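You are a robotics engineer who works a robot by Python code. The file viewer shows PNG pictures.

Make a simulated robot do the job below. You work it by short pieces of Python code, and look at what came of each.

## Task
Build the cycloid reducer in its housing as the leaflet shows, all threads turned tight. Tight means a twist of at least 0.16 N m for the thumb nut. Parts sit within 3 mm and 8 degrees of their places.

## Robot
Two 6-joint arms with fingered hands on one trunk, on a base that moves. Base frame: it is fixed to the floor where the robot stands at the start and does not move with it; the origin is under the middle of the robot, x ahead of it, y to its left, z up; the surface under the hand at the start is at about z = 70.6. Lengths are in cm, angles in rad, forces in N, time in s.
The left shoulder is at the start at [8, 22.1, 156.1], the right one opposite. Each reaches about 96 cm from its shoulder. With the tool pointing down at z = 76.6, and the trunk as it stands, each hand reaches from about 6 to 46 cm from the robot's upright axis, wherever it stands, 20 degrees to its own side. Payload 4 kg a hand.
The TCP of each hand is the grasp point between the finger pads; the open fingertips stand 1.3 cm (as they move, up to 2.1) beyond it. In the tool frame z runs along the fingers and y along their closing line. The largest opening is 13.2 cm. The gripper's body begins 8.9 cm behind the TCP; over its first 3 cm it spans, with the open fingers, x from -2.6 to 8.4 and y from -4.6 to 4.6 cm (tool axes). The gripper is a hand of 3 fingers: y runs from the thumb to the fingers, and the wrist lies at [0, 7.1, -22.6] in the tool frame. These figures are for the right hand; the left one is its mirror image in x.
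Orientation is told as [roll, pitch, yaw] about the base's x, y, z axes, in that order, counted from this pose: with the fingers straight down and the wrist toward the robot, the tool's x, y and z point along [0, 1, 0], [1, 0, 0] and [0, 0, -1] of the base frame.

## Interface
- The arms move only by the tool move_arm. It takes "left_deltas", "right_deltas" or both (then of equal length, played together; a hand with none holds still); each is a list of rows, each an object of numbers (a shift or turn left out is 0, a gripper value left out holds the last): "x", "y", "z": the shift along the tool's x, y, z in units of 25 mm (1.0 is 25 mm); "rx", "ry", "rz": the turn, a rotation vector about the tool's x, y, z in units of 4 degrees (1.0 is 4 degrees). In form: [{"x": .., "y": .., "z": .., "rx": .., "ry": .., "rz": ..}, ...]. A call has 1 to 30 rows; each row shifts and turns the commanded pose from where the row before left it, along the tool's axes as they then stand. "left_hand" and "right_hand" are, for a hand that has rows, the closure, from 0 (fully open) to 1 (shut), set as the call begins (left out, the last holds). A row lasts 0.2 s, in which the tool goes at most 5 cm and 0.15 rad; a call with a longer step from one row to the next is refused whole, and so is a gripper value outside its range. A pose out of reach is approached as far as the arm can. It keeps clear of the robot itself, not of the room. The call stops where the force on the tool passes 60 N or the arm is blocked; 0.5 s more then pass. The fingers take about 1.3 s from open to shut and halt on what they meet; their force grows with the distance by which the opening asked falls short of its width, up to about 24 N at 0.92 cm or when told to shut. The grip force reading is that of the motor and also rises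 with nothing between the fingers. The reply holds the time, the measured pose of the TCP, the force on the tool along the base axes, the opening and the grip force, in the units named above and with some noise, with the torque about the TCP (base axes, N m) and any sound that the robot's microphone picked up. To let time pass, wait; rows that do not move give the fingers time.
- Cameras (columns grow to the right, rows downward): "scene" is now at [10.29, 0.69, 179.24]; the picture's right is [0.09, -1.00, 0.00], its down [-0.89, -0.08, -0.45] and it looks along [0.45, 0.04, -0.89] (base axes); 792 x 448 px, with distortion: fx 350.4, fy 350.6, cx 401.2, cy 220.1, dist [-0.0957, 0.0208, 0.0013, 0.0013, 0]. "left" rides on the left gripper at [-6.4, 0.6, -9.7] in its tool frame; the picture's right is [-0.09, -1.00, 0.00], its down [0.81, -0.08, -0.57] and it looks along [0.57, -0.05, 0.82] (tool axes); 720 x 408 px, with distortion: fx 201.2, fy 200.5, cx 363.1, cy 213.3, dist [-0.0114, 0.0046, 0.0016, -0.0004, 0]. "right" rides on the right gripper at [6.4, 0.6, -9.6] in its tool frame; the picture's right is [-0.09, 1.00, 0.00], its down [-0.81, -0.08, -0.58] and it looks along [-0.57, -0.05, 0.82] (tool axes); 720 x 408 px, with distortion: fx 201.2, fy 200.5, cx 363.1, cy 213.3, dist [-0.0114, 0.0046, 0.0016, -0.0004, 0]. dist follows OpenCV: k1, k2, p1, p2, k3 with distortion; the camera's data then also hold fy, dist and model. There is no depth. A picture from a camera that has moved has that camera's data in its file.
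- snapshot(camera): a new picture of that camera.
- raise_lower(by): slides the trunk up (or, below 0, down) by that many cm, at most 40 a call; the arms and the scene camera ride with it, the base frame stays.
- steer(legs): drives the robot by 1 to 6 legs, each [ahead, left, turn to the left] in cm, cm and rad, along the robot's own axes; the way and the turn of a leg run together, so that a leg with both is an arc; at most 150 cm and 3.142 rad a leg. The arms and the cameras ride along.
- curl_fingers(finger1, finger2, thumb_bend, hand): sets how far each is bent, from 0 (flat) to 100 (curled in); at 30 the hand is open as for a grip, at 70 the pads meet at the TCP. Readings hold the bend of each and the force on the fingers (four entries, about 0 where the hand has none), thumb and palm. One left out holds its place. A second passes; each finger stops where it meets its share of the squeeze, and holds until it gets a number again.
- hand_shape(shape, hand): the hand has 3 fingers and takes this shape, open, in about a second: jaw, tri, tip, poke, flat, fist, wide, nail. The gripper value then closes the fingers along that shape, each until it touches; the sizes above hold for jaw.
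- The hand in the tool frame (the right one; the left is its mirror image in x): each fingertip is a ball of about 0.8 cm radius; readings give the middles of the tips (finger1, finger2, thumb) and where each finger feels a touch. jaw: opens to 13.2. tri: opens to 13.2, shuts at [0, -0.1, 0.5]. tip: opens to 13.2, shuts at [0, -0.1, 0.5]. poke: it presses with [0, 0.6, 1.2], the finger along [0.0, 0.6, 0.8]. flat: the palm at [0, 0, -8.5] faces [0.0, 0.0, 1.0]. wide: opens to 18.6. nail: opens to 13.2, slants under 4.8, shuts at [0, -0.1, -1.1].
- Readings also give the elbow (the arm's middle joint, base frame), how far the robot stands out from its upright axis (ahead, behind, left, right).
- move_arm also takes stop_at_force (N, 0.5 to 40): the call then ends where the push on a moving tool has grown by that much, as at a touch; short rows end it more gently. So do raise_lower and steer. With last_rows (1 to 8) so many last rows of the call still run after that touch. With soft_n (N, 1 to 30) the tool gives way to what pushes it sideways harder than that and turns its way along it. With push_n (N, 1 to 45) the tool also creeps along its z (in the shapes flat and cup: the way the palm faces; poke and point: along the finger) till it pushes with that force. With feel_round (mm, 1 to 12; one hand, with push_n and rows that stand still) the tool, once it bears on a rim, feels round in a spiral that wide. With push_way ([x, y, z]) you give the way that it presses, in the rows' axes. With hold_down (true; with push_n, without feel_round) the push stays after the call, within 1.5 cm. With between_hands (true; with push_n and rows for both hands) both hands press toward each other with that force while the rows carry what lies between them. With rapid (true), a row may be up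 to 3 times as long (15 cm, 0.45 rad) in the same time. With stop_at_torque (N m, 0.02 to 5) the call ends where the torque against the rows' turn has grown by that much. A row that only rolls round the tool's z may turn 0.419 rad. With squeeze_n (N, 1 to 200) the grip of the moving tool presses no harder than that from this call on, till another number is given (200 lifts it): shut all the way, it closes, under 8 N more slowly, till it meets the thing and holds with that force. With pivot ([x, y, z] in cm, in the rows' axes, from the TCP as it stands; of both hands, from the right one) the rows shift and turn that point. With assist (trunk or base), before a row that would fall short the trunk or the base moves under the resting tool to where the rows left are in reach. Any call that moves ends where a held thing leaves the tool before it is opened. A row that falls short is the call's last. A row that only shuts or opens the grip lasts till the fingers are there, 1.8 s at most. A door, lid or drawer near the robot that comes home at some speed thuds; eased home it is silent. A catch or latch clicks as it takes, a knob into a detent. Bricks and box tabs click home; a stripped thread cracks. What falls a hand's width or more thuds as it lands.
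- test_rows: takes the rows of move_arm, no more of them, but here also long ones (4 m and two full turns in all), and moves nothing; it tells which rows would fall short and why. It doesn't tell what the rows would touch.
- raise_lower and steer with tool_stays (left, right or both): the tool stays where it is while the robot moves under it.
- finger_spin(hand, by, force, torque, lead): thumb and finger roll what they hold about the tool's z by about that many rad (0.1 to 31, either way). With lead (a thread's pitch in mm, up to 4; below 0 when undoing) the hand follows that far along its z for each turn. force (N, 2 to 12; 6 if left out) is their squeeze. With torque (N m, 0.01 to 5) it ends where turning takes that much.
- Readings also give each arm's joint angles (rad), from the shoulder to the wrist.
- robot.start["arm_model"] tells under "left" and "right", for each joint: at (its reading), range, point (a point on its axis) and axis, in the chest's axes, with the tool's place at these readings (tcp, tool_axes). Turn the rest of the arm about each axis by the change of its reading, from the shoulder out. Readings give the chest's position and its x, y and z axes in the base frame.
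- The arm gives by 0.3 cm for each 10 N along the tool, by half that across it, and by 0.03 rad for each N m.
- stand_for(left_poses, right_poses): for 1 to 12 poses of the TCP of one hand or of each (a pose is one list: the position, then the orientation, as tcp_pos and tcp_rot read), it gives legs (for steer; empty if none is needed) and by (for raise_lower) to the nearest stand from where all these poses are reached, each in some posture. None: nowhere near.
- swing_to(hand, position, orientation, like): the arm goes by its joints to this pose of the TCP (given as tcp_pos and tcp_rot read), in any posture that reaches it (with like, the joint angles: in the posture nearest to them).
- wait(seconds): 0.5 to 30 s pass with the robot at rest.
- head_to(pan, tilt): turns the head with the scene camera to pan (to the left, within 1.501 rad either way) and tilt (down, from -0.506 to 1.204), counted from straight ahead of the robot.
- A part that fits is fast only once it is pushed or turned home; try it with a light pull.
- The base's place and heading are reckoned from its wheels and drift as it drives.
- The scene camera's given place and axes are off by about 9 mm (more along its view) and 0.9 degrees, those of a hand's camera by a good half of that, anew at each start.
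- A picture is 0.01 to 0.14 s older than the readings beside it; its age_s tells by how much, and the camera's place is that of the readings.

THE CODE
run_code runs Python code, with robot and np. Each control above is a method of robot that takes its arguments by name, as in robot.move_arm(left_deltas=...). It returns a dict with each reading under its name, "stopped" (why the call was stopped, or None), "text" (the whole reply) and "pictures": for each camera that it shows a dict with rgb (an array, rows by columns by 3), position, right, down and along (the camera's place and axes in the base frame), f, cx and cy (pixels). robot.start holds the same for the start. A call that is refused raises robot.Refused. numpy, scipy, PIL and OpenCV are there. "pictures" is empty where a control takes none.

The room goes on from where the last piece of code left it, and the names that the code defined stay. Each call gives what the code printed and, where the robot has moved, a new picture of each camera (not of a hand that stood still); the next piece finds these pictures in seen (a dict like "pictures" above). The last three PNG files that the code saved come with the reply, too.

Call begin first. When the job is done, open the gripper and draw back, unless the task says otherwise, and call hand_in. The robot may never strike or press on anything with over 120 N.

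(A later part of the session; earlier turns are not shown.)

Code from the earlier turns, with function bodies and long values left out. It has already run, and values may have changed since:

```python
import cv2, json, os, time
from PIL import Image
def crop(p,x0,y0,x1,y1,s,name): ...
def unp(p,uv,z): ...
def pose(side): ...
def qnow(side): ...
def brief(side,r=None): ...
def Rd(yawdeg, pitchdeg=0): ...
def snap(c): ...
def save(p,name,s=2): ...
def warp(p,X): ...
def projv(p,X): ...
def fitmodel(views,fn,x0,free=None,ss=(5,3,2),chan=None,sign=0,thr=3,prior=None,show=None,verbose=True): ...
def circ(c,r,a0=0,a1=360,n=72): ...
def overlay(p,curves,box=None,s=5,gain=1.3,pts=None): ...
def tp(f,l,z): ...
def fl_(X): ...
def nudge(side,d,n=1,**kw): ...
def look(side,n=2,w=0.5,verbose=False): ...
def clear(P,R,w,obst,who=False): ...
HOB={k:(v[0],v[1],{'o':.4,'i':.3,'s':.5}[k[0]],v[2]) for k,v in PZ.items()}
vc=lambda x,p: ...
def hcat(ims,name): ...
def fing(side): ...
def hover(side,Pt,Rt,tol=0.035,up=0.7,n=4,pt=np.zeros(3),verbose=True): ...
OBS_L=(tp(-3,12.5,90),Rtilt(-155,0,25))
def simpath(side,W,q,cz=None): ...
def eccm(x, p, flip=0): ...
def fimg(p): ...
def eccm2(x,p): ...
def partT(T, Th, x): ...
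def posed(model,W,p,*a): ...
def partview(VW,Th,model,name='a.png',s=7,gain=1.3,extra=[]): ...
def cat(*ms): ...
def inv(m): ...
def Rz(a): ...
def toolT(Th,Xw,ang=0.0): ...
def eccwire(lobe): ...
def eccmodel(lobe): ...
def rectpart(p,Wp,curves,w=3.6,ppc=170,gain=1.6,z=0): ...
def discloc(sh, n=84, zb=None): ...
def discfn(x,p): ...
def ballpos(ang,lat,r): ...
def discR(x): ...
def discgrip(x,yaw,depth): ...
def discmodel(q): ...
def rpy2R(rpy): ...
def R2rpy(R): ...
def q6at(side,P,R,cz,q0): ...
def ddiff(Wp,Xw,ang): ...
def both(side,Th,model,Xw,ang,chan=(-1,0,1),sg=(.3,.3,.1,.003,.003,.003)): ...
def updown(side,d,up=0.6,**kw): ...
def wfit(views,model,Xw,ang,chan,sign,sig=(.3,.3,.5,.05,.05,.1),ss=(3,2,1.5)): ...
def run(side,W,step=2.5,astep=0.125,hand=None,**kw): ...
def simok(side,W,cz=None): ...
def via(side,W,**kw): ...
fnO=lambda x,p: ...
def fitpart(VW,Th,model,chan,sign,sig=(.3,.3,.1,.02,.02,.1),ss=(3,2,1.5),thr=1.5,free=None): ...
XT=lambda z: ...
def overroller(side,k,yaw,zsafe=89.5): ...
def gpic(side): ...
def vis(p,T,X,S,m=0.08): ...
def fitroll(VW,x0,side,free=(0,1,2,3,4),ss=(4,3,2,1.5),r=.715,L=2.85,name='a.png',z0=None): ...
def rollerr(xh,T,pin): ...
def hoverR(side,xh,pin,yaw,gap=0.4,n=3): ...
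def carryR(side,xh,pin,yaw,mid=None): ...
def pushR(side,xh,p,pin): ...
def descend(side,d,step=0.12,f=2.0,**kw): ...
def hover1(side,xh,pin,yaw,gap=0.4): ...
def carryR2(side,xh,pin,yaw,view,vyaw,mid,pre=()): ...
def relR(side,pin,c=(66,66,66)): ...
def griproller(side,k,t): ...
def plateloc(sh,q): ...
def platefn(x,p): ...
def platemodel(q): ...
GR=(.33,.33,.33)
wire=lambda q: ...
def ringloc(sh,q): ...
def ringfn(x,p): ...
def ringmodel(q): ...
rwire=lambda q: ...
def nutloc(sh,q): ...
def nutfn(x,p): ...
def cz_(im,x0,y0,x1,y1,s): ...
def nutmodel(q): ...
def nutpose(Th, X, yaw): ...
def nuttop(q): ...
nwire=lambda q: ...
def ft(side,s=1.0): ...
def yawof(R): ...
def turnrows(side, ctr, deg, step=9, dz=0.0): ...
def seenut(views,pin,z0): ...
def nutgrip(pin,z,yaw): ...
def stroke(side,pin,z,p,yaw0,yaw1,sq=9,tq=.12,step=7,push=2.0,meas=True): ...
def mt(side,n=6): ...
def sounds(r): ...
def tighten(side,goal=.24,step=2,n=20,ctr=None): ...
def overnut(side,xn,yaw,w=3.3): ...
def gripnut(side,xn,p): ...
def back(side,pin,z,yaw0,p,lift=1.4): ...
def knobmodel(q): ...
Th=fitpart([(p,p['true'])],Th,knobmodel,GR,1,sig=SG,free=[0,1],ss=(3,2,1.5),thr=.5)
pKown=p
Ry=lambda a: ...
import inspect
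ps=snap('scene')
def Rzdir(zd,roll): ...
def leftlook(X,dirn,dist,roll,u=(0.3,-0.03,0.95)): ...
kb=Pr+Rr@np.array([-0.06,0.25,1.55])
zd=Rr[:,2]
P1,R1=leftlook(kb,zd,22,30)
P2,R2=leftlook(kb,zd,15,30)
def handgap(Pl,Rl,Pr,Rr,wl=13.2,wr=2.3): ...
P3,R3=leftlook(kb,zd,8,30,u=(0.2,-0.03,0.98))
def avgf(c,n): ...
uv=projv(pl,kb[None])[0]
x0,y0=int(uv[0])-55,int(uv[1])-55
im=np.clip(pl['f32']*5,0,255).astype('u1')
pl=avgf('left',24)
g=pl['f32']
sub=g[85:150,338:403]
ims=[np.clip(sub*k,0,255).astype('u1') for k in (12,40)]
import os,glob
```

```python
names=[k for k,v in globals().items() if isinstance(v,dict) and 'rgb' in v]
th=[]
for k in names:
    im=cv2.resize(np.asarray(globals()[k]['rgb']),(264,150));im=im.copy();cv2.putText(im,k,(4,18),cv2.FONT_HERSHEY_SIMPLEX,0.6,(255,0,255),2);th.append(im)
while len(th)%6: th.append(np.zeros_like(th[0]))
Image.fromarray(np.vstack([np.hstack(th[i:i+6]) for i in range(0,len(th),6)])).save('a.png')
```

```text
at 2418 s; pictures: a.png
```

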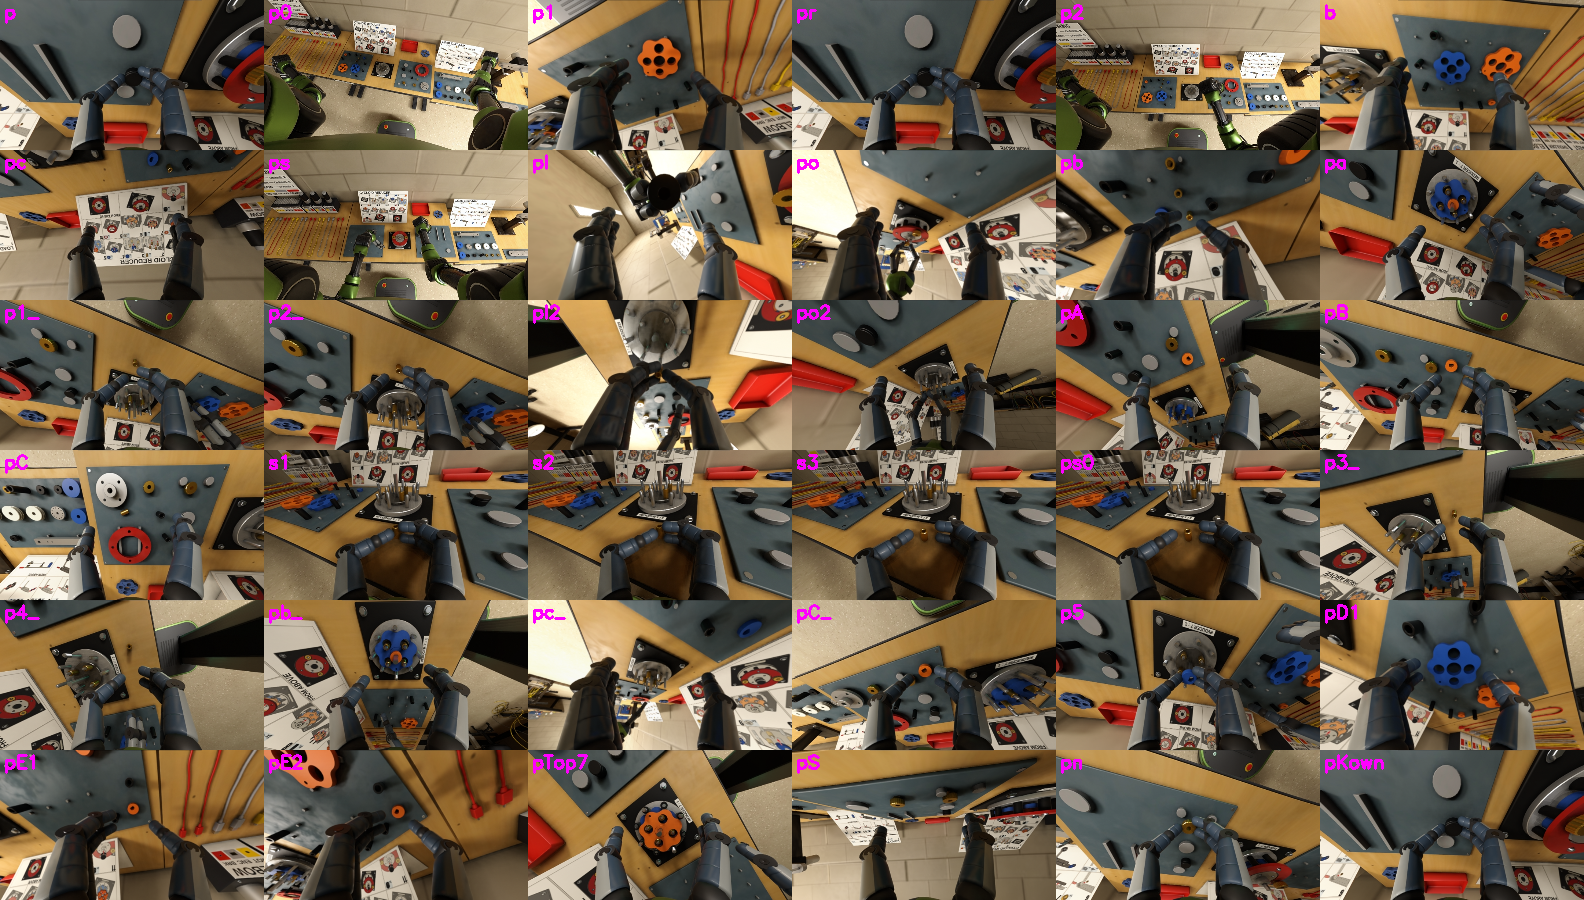

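```python
Xa=unp(ps,np.array([[295.,216.5]]),80.6);Xb=unp(ps,np.array([[428.,216.5]]),80.6);print(fl_(Xa),fl_(Xb))
fL=fl_(Xa)[0];lL=fl_(Xa)[1]
Pl,Rl=pose('left')
Rv=Rd(-90,20);Pv=tp(fL-5.0,lL-5.5,87.5)
Wp=[(tp(-2,16,101),Rd(-120,10)),(tp(fL-9,lL-5.5,93),Rv),(Pv,Rv)]
simpath('left',[(Pl,Rl)]+Wp,qnow('left'))
print(fl_(Pv),Rv)
```

```text
[17.287 36.586] [17.308 -5.561]
 -> [-2. 16.] 101.0 err 0.0000 q6min -1.78 q4min 1.74 [-0.445 -0.062  0.     1.977 -0.772 -1.651 -1.766]
 -> [ 8.287 31.086] 93.0 err 0.0000 q6min -1.62 q4min 1.56 [-0.022  0.089  0.     1.561 -0.721 -1.38  -1.379]
 -> [12.287 31.086] 87.5 err 0.0000 q6min -1.37 q4min 1.23 [-0.02   0.223  0.     1.227 -0.757 -1.231 -1.241]
[12.287 31.086] [[ 0.935 -0.098  0.34 ]
 [-0.092 -0.995 -0.033]
 [ 0.342  0.    -0.94 ]]
at 2418 s; pictures: none, as the robot has not moved
```

```python
Wp[-1]=(tp(fL-5.5,lL-6,86.5),Rv)
via('left',Wp[:2],step=2.5,astep=0.12)
via('left',Wp[2:],step=1.0,astep=0.1,stop_at_force=2.5);brief('left')
pL11=avgf('left',6);save(np.ascontiguousarray(pL11['rgb'][::-1,::-1]),'a.png',2.2)
```

```text
left t 2426.2 pos [77.47, 48.04, 86.61] rot [0.347, -0.006, -1.672] F [0.2, 0.1, 0.2] T [0.0, 0.01, 0.01] w 13.14 g 0.1 stop None
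at 2426 s; pictures: scene, left, a.png
```

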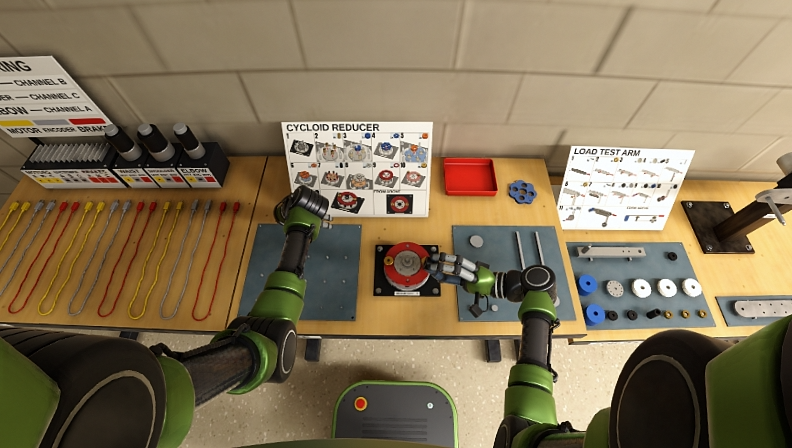

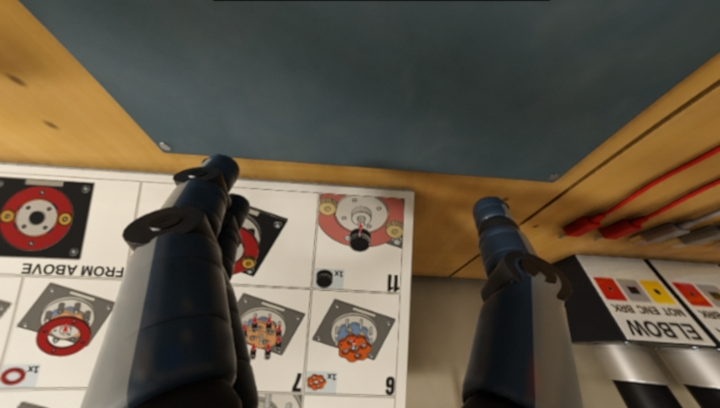

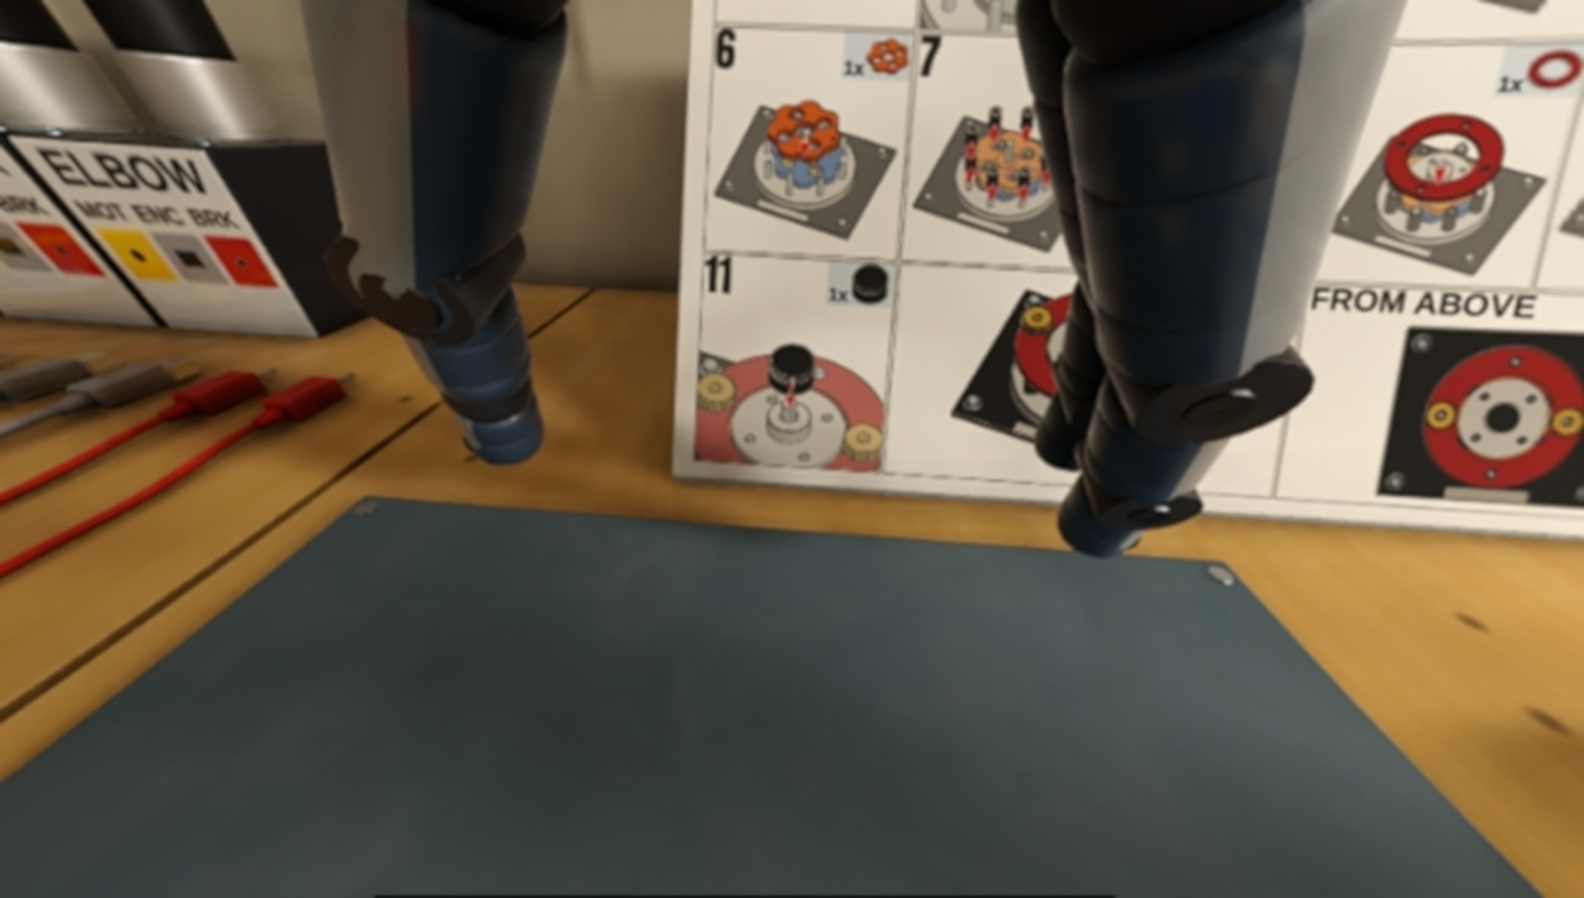

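```python
Pl,Rl=pose('left')
Wp=[(tp(fL-10,lL-7,93),Rv),(OBS_L[0]+[0,5,2],OBS_L[1]),(OBS_L[0]+[0,1,0.3],OBS_L[1])]
simpath('left',[(Pl,Rl)]+Wp,qnow('left'))
via('left',Wp,step=2.0,astep=0.12,stop_at_force=4);brief('left')
Pr,Rr=pose('right')
Pt,Rt=nutpose(Th,tp(0,0,92.0),100)
Wp=[(Pt+[0,-2,6],Rt),(Pt,Rt)]
simpath('right',[(Pr,Rr)]+Wp,qnow('right'))
via('right',Wp[:1],step=1.5,astep=0.08);fing('right')
via('right',Wp[1:],step=1.0,astep=0.08,stop_at_force=3);brief('right');fing('right')
pr=look('right');pl=look('left');print(pr['nm'],pl['nm'],pr['true'],pose('right')[0])
save(pr,'r.png',2);save(pl,'l.png',2)
```

```text
-> [ 7.287 29.586] 93.0 err 0.0000 q6min -1.41 q4min 1.25 [-0.059  0.064  0.     1.591 -0.728 -1.408 -1.354]
 -> [-3.489 17.476] 92.0 err 0.0000 q6min -1.34 q4min 1.64 [-0.066 -0.294  0.     1.892 -0.035 -0.796 -2.464]
 -> [-3.098 13.495] 90.3 err 0.0000 q6min -0.79 q4min 1.82 [-0.207 -0.265  0.     1.819 -0.183 -0.768 -2.258]
left t 2438.1 pos [61.05, 32.67, 90.24] rot [0.435, 0.002, -2.801] F [0.2, 0.0, 0.1] T [0.0, -0.02, 0.01] w 13.14 g 0.0 stop None
 -> [ 0.176 -2.243] 97.8760870948959 err 0.0001 q6min -1.98 q4min 1.56 [-0.539  0.233  0.     1.562 -0.702 -1.976 -1.433]
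 -> [-0.02  -0.253] 91.8760870948959 err 0.0000 q6min -1.97 q4min 1.36 [-0.578  0.254  0.     1.359 -0.655 -1.857 -1.28 ]
  w 2.25 g 11.8 tips [[1.17, 1.79, 0.51], [-1.25, 2.0, 0.47], [0.06, -1.84, 0.41]] ff [5.6, 7.6, 0.1, 0.0, 11.8, 0.1] touch [[0.81, 1.37, 0.49], [-0.92, 1.53, 0.51], [0.03, -1.3, 0.45]]
right t 2446.6 pos [62.75, 18.82, 91.96] rot [0.001, -0.014, 1.651] F [0.5, -0.5, 0.1] T [0.02, 0.0, 0.01] w 2.16 g 12.1 stop None
  w 2.16 g 12.1 tips [[1.17, 1.71, 0.5], [-1.15, 1.84, 0.55], [0.06, -1.84, 0.41]] ff [5.0, 6.9, 0.0, 0.1, 10.6, 0.0] touch [[0.76, 1.34, 0.54], [-0.98, 1.38, 0.48], [0.04, -1.25, 0.48]]
83 84 (array([62.646, 18.821, 92.082]), array([[-0.997, -0.08 , -0.001],
       [-0.08 ,  0.997,  0.014],
       [-0.   ,  0.014, -1.   ]])) [62.72 18.81 91.95]
at 2448 s; pictures: scene, right, left, r.png, l.png
```

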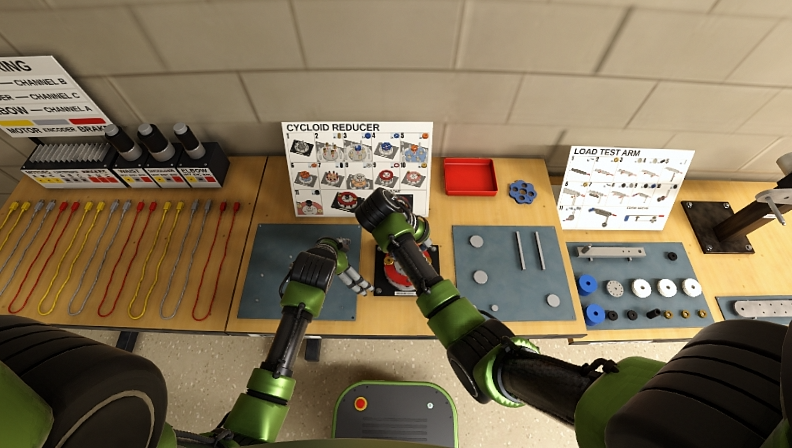

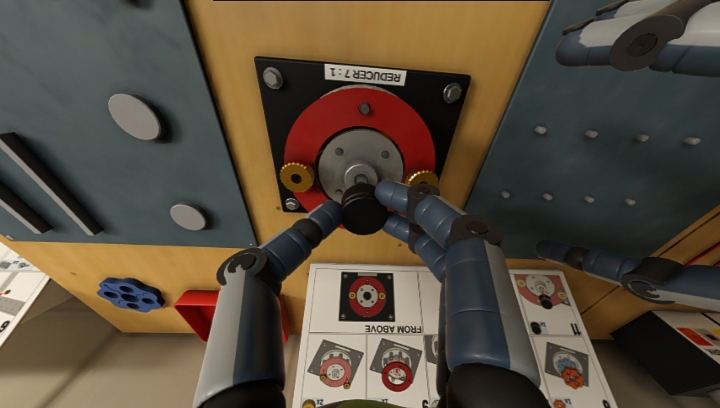

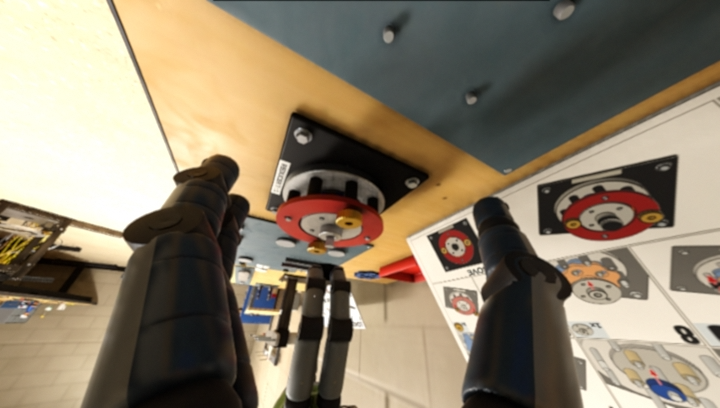

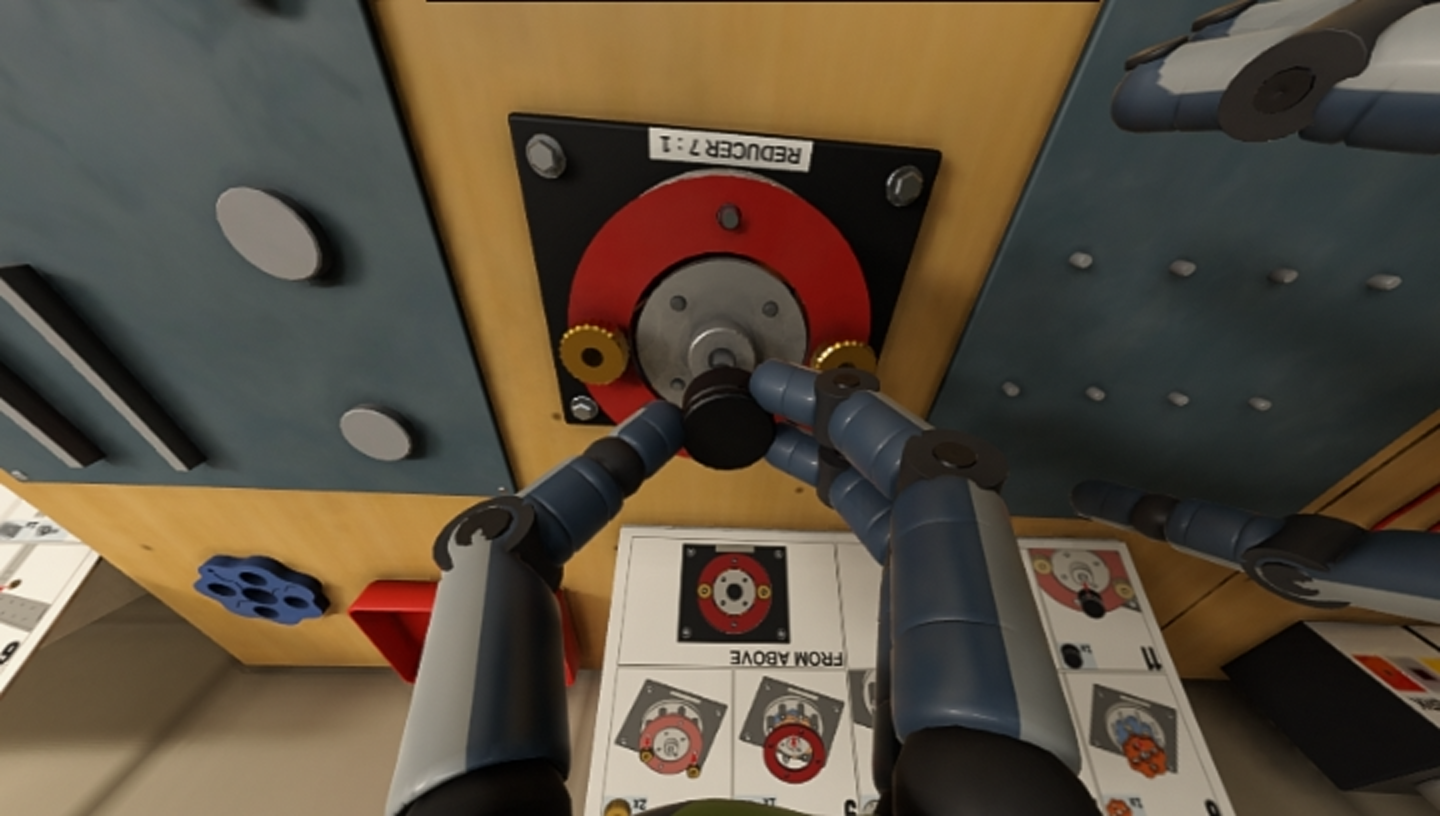

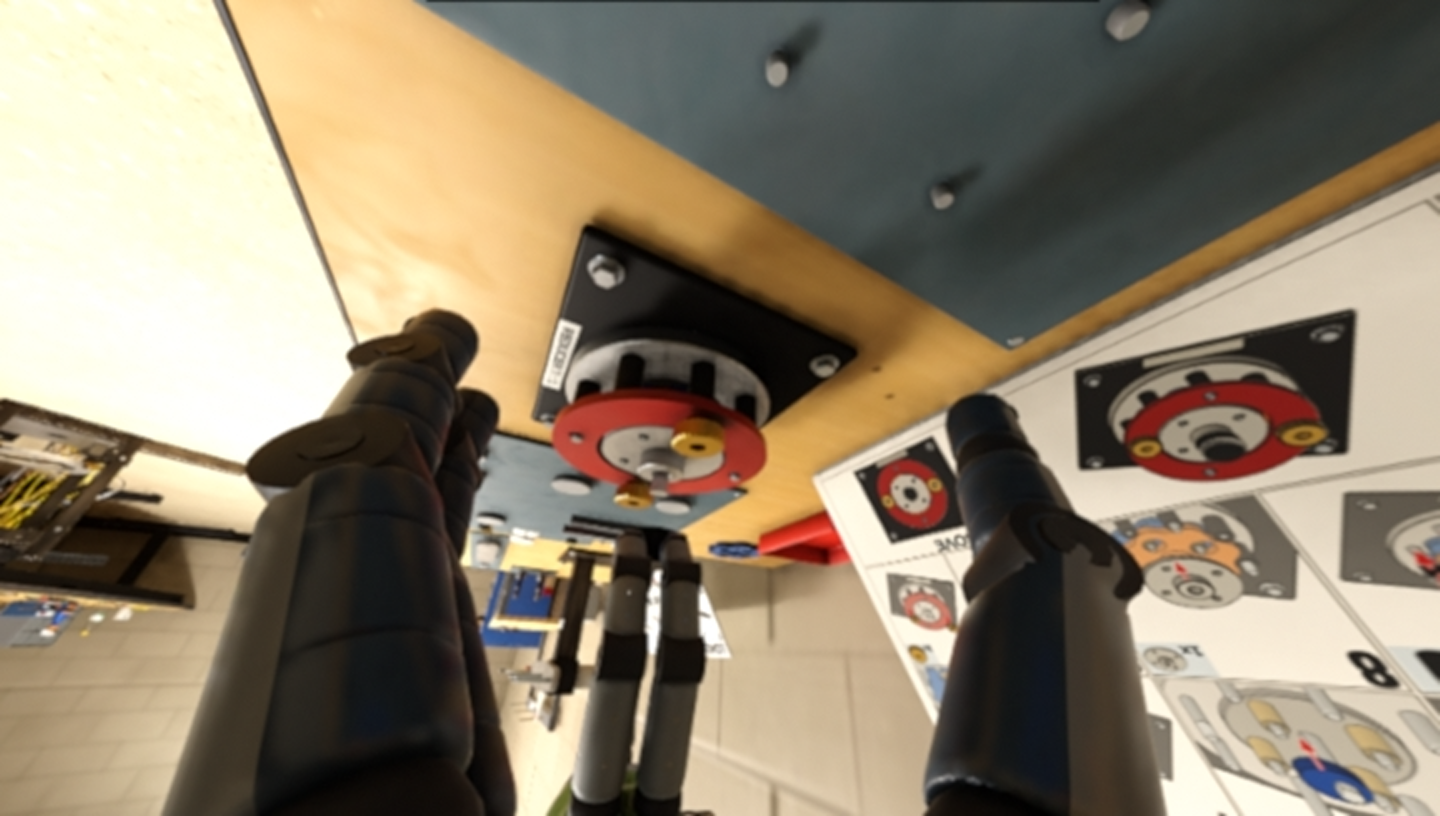

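```python
VW=[(pr,pr['true'])]
Pt,Rt=nutpose(Th,tp(0,0,91.0),160)
Pm,Rm=nutpose(Th,tp(0,0,91.5),130)
simpath('right',[pose('right'),(Pm,Rm),(Pt,Rt)],qnow('right'))
via('right',[(Pm,Rm),(Pt,Rt)],step=1,astep=0.1,stop_at_force=3);brief('right');fing('right')
pr=look('right',3);pl=look('left',3);print(pr['nm'],pl['nm'])
VW+=[(pr,pr['true']),(pl,pr['true'])]
partview(VW,Th,knobmodel,'a.png',s=7,gain=2.0)
```

```text
-> [ 0.109 -0.229] 91.3760870948959 err 0.0000 q6min -1.83 q4min 1.37 [-0.584  0.159  0.     1.471 -0.683 -1.544 -1.696]
 -> [ 0.209 -0.143] 90.8760870948959 err 0.0000 q6min -1.51 q4min 1.48 [-0.553  0.073  0.     1.562 -0.559 -1.221 -2.156]
right t 2450.6 pos [62.92, 18.59, 90.89] rot [0.005, -0.007, 2.689] F [-0.3, 0.1, 0.7] T [0.0, -0.01, 0.02] w 2.27 g 12.0 stop None
  w 2.27 g 12.0 tips [[1.17, 1.71, 0.5], [-1.24, 1.97, 0.52], [0.02, -1.99, 0.4]] ff [6.1, 7.1, 0.0, 0.1, 11.6, 0.1] touch [[0.78, 1.29, 0.5], [-0.93, 1.53, 0.59], [0.01, -1.28, 0.43]]
78 84
at 2452 s; pictures: scene, right, a.png
```

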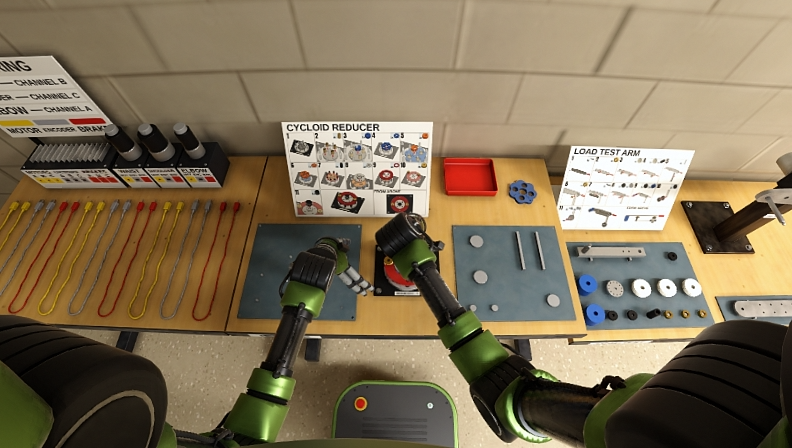

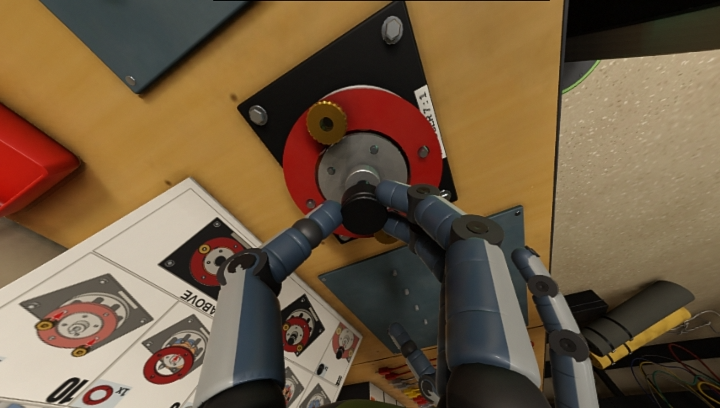

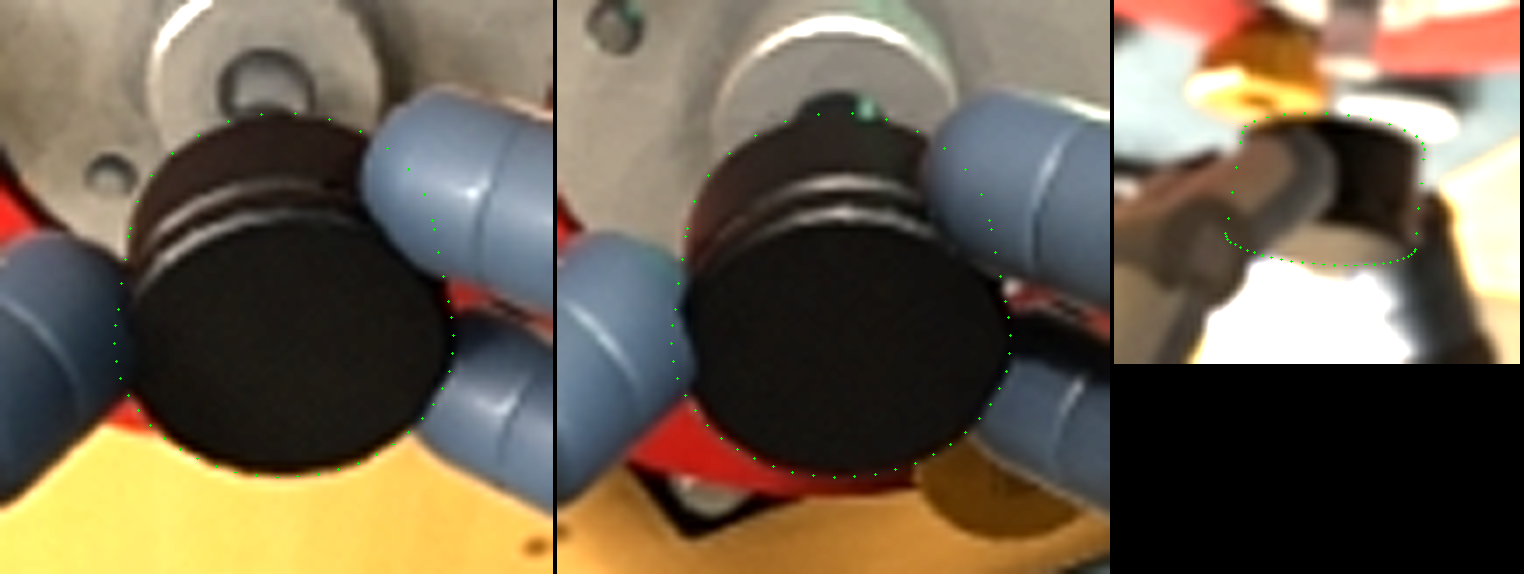

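```python
Th0=Th
Th1=fitpart(VW,Th,knobmodel,GR,0,sig=(.1,.1,.1,.01,.01,.001),ss=(2,1.5,1.2),thr=1.5)
print(Th1)
Th=Th1
Pt,Rt=nutpose(Th,tp(0,0,88.2+1.65+0.35),160)
print(clear(Pt-[0,0,1.7],Rt,2.3,{k:v for k,v in HOB.items() if k not in('s','hubp')},True))
pr=hover('right',Pt,Rt,pt=Th[0]+Th[1]@np.array([0,0,-1.65]),up=0.5)
pl=look('left',3)
W=partT(pr['true'],Th,np.zeros(6));print(ddiff(W,tp(0,0,0),0))
partview([(pr,pr['true']),(pl,pr['true'])],Th,knobmodel,'a.png',s=9,gain=1.6,extra=[circ(tp(0,0,88.2),0.5)] if False else [])
```

```text
fit [0.031, 0.048, 0.033, -0.035, 0.046, 0.0] n 118 med 0.16
(array([-0.098,  0.293, -0.154]), array([[-0.996, -0.079, -0.048],
       [-0.081,  0.996,  0.041],
       [ 0.045,  0.045, -0.998]]))
(1.13, 'i0')
 hover err [ 0.012  0.001 -0.076] [-5.4 -2.  -1.6] n 75
df -0.008 dl -0.011 z 90.276 tilt 5.9 -1.0 mrad turn 59.88 deg
at 2454 s; pictures: scene, right, a.png
```

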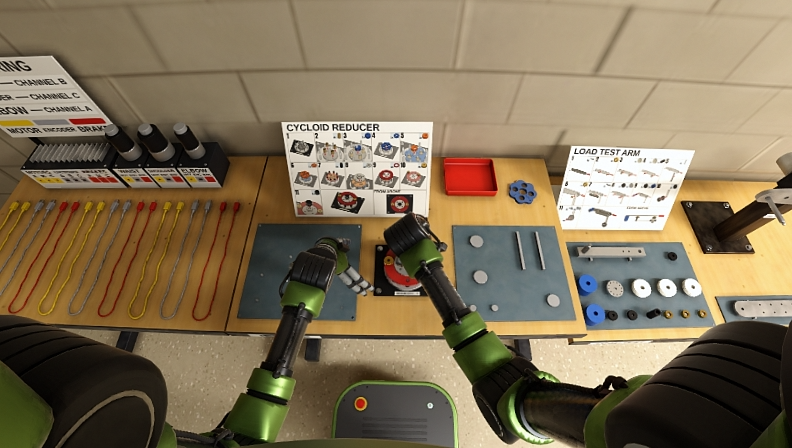

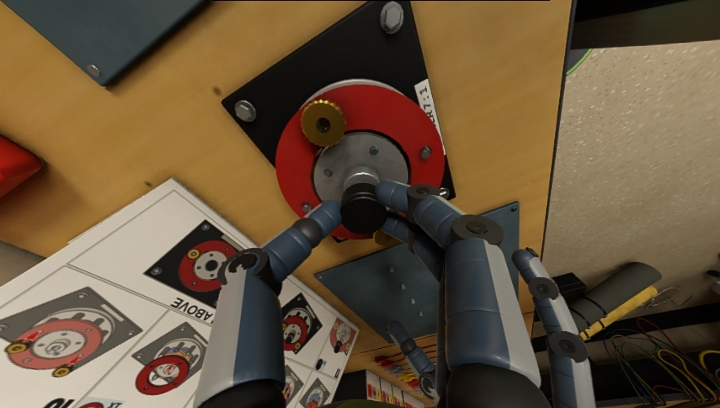

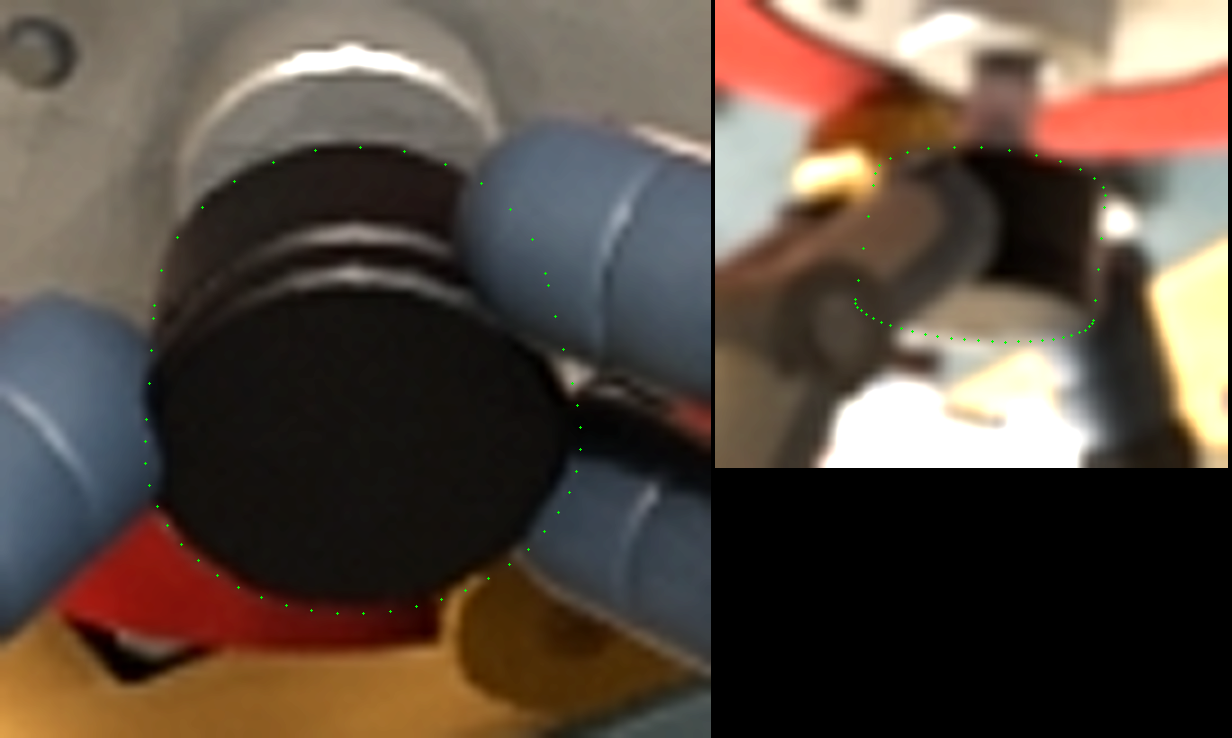

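```python
def cr(p,g=2.5): return np.clip(cv2.resize(np.asarray(p['rgb'])[170:245,325:400],None,fx=7,fy=7,interpolation=cv2.INTER_CUBIC)*g,0,255).astype('u1')
hcat([cr(pKown),cr(VW[0][0]),cr(pr)],'a.png')
for q in (pKown,VW[0][0],pr):
    g=np.asarray(q['rgb'],float).mean(2)
    print(np.round(g[178:240,361:365].mean(1)).astype(int))
```

```text
[43 41 40 39 42 19  8  9 10 10 10 10 10  9 27 44 16  9 14 39 49 15 12 13 13 13 14 14 14 14 14 14 14 14 14 14 14 14 15 15 15 14 15 15 15 15 14 15 15
 14 14 14 13 13 13 12 12 23 20 18 18 26]
[ 58  62  64  59  38  18  14  15  16  15  15  15  15  15  23  29  15  14  16  31  21  10  10  11  11  11  11  11  11  12  11  11  11  11  11  11  11
  11  12  12  12  12  12  12  12  12  12  12  12  11  11  11  11  10  10   7  17  91 115 110 108 108]
[70 69 66 69 62 17 16 18 18 18 18 17 15 23 78 79 16 12 40 89 43 10 10 11 12 12 12 11 11 11 12 12 11 11 11 11 11 11 11 11 11 11 11 11 11 11 11 11 11
 11 11 10 10 10 10 10 18 23 22 22 20 42]
at 2454 s; pictures: a.png
```

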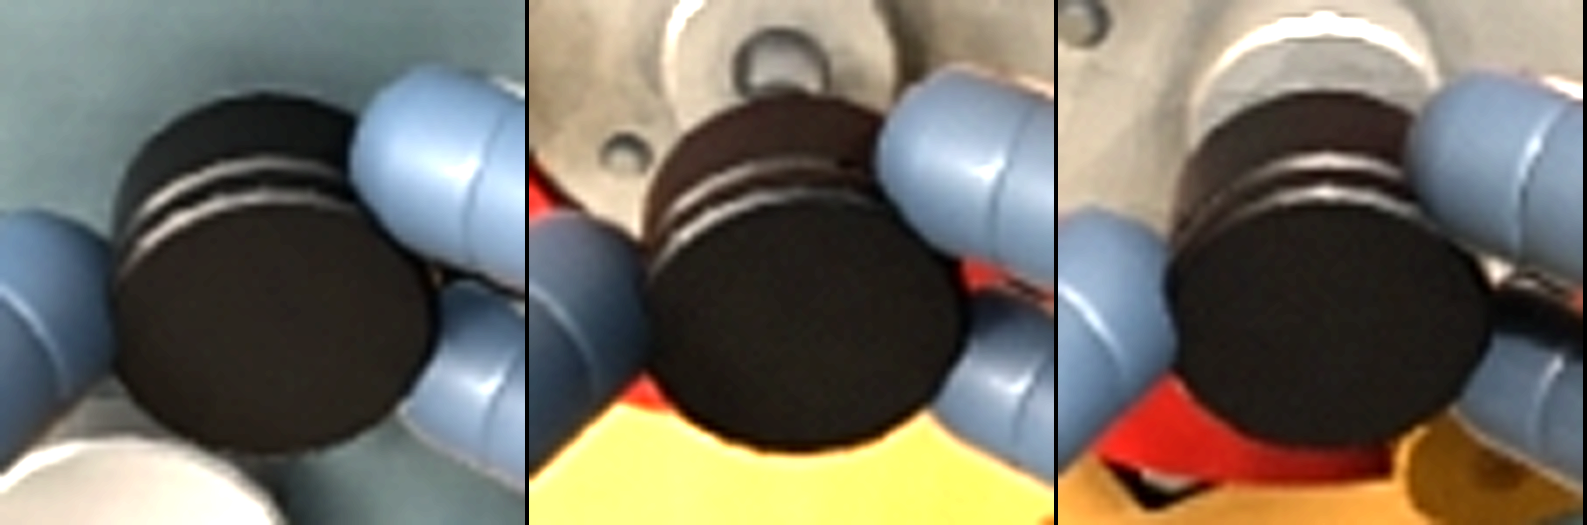

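```python
Th=(Th0[0]+[0.022,0,0],Th0[1])
Pt,Rt=nutpose(Th,tp(0,0,88.2+1.65+0.3),160)
pr=hover('right',Pt,Rt,pt=Th[0]+Th[1]@np.array([0,0,-1.65]),up=0.5)
W=partT(pr['true'],Th,np.zeros(6));print(ddiff(W,tp(0,0,0),0))
print(mt('right',3) if True else '')
r=descend('right',1.0,step=0.08,f=2.5);sounds(r);fing('right')
pr=look('right');W=partT(pr['true'],Th,np.zeros(6));print(ddiff(W,tp(0,0,0),0));print(mt('right',3))
pl=look('left',3)
partview([(pr,pr['true']),(pl,pr['true'])],Th,knobmodel,'a.png',s=9,gain=1.6)
```

```text
hover err [-0.039  0.012  0.035] [-1.3 -1.5 -0.9] n 76
 hover err [-0.01  -0.034 -0.019] [-1.6 -0.9 -0.8] n 77
 hover err [0.006 0.065 0.066] [ 7.1 -1.9 -1.1] n 75
 hover err [ 0.073 -0.07  -0.073] [-0.3  6.5 -1.1] n 76
df -0.090 dl 0.061 z 90.223 tilt -3.2 -6.1 mrad turn 59.86 deg
[ 0.03  -0.003  0.013  0.133  0.1    0.167]
right t 2466.2 pos [63.03, 18.79, 88.85] rot [-0.001, -0.003, 2.697] F [0.4, -1.7, 0.2] T [-0.02, -0.05, -0.07] w 2.21 g 11.9 stop None
  w 2.21 g 11.9 tips [[1.28, 1.69, 0.46], [-1.2, 1.84, 0.52], [-0.07, -1.85, 0.38]] ff [5.7, 7.6, 0.0, 0.1, 12.5, 0.0] touch [[0.74, 1.25, 0.49], [-0.82, 1.45, 0.42], [0.09, -1.23, 0.39]]
df -0.002 dl 0.072 z 89.127 tilt -2.9 -5.5 mrad turn 59.89 deg
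[-0.02  -0.01   0.     0.633 -1.433  0.467]
at 2469 s; pictures: scene, right, a.png
```

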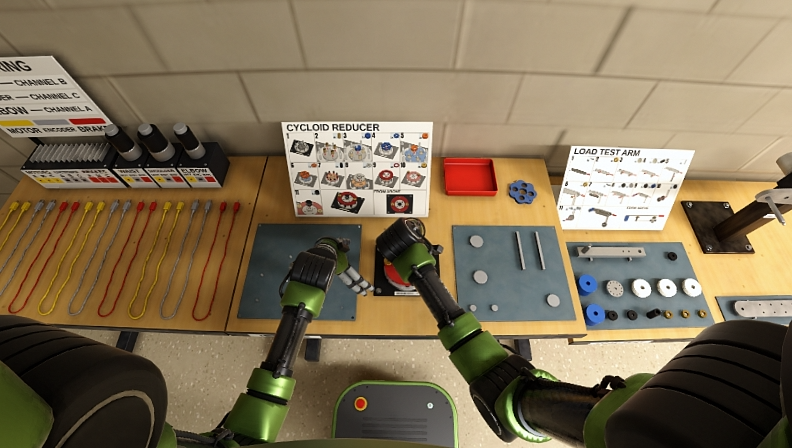

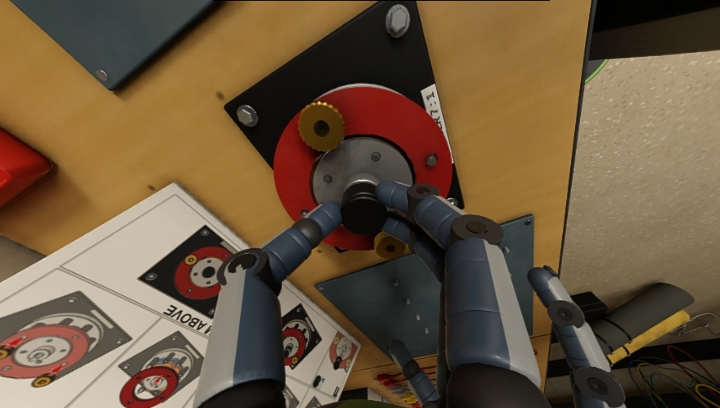

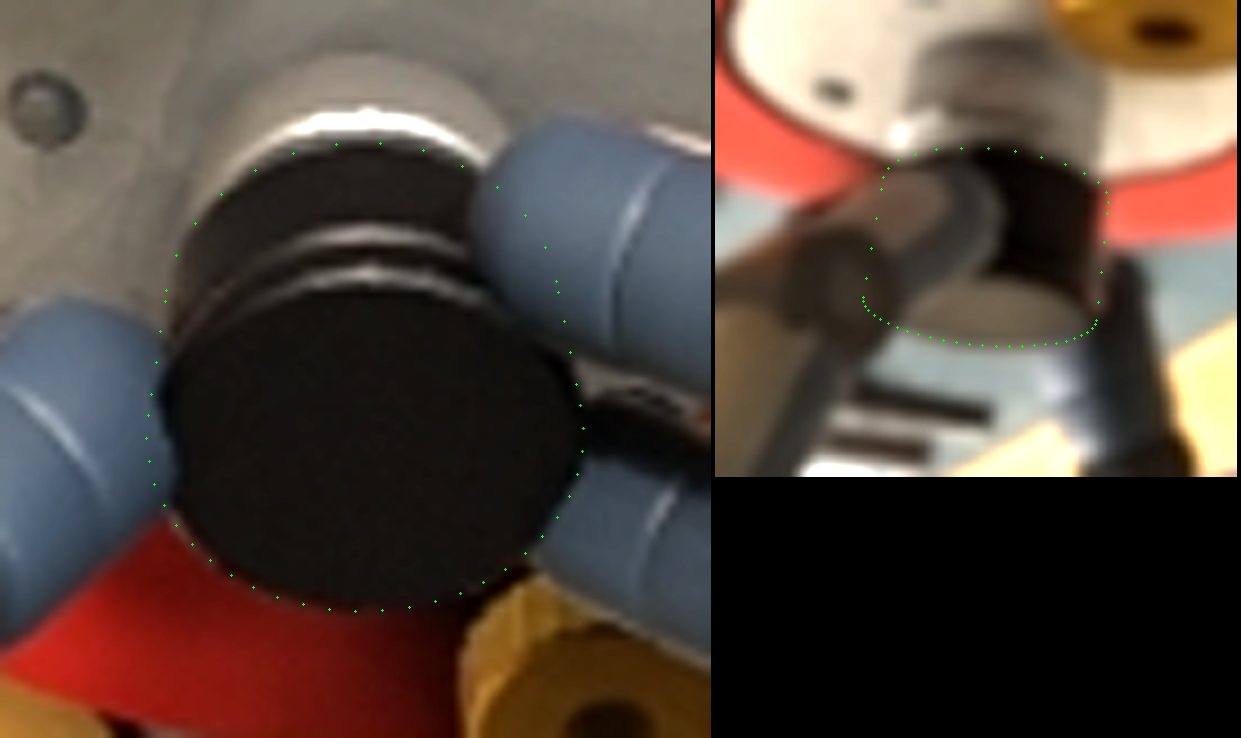

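```python
r=nudge('right',[0.0,-0.04,-0.9],n=12,stop_at_force=3);brief('right');sounds(r);fing('right')
pr=look('right');W=partT(pr['true'],Th,np.zeros(6));print(ddiff(W,tp(0,0,0),0));print(mt('right',3))
pl=look('left',3)
partview([(pr,pr['true']),(pl,pr['true'])],Th,knobmodel,'a.png',s=9,gain=1.6)
```

```text
right t 2471.7 pos [62.96, 18.91, 88.4] rot [-0.003, -0.005, 2.697] F [0.6, -0.3, 0.2] T [0.03, 0.04, -0.01] w 2.3 g 11.8 stop stopped in row 12 (right hand): the force on the tool changed by as much as was asked; the commanded pose now lies on the row's line, as far along as the tool got
  w 2.3 g 11.8 tips [[1.28, 1.69, 0.46], [-1.2, 1.84, 0.52], [0.05, -2.0, 0.43]] ff [5.8, 7.2, 0.0, 0.0, 11.9, 0.0] touch [[0.77, 1.29, 0.37], [-0.95, 1.44, 0.48], [-0.04, -1.29, 0.44]]
df -0.047 dl 0.066 z 88.633 tilt -3.0 -5.7 mrad turn 59.87 deg
[-0.02   0.007  0.013  0.433 -0.7    0.333]
at 2474 s; pictures: scene, right, a.png
```

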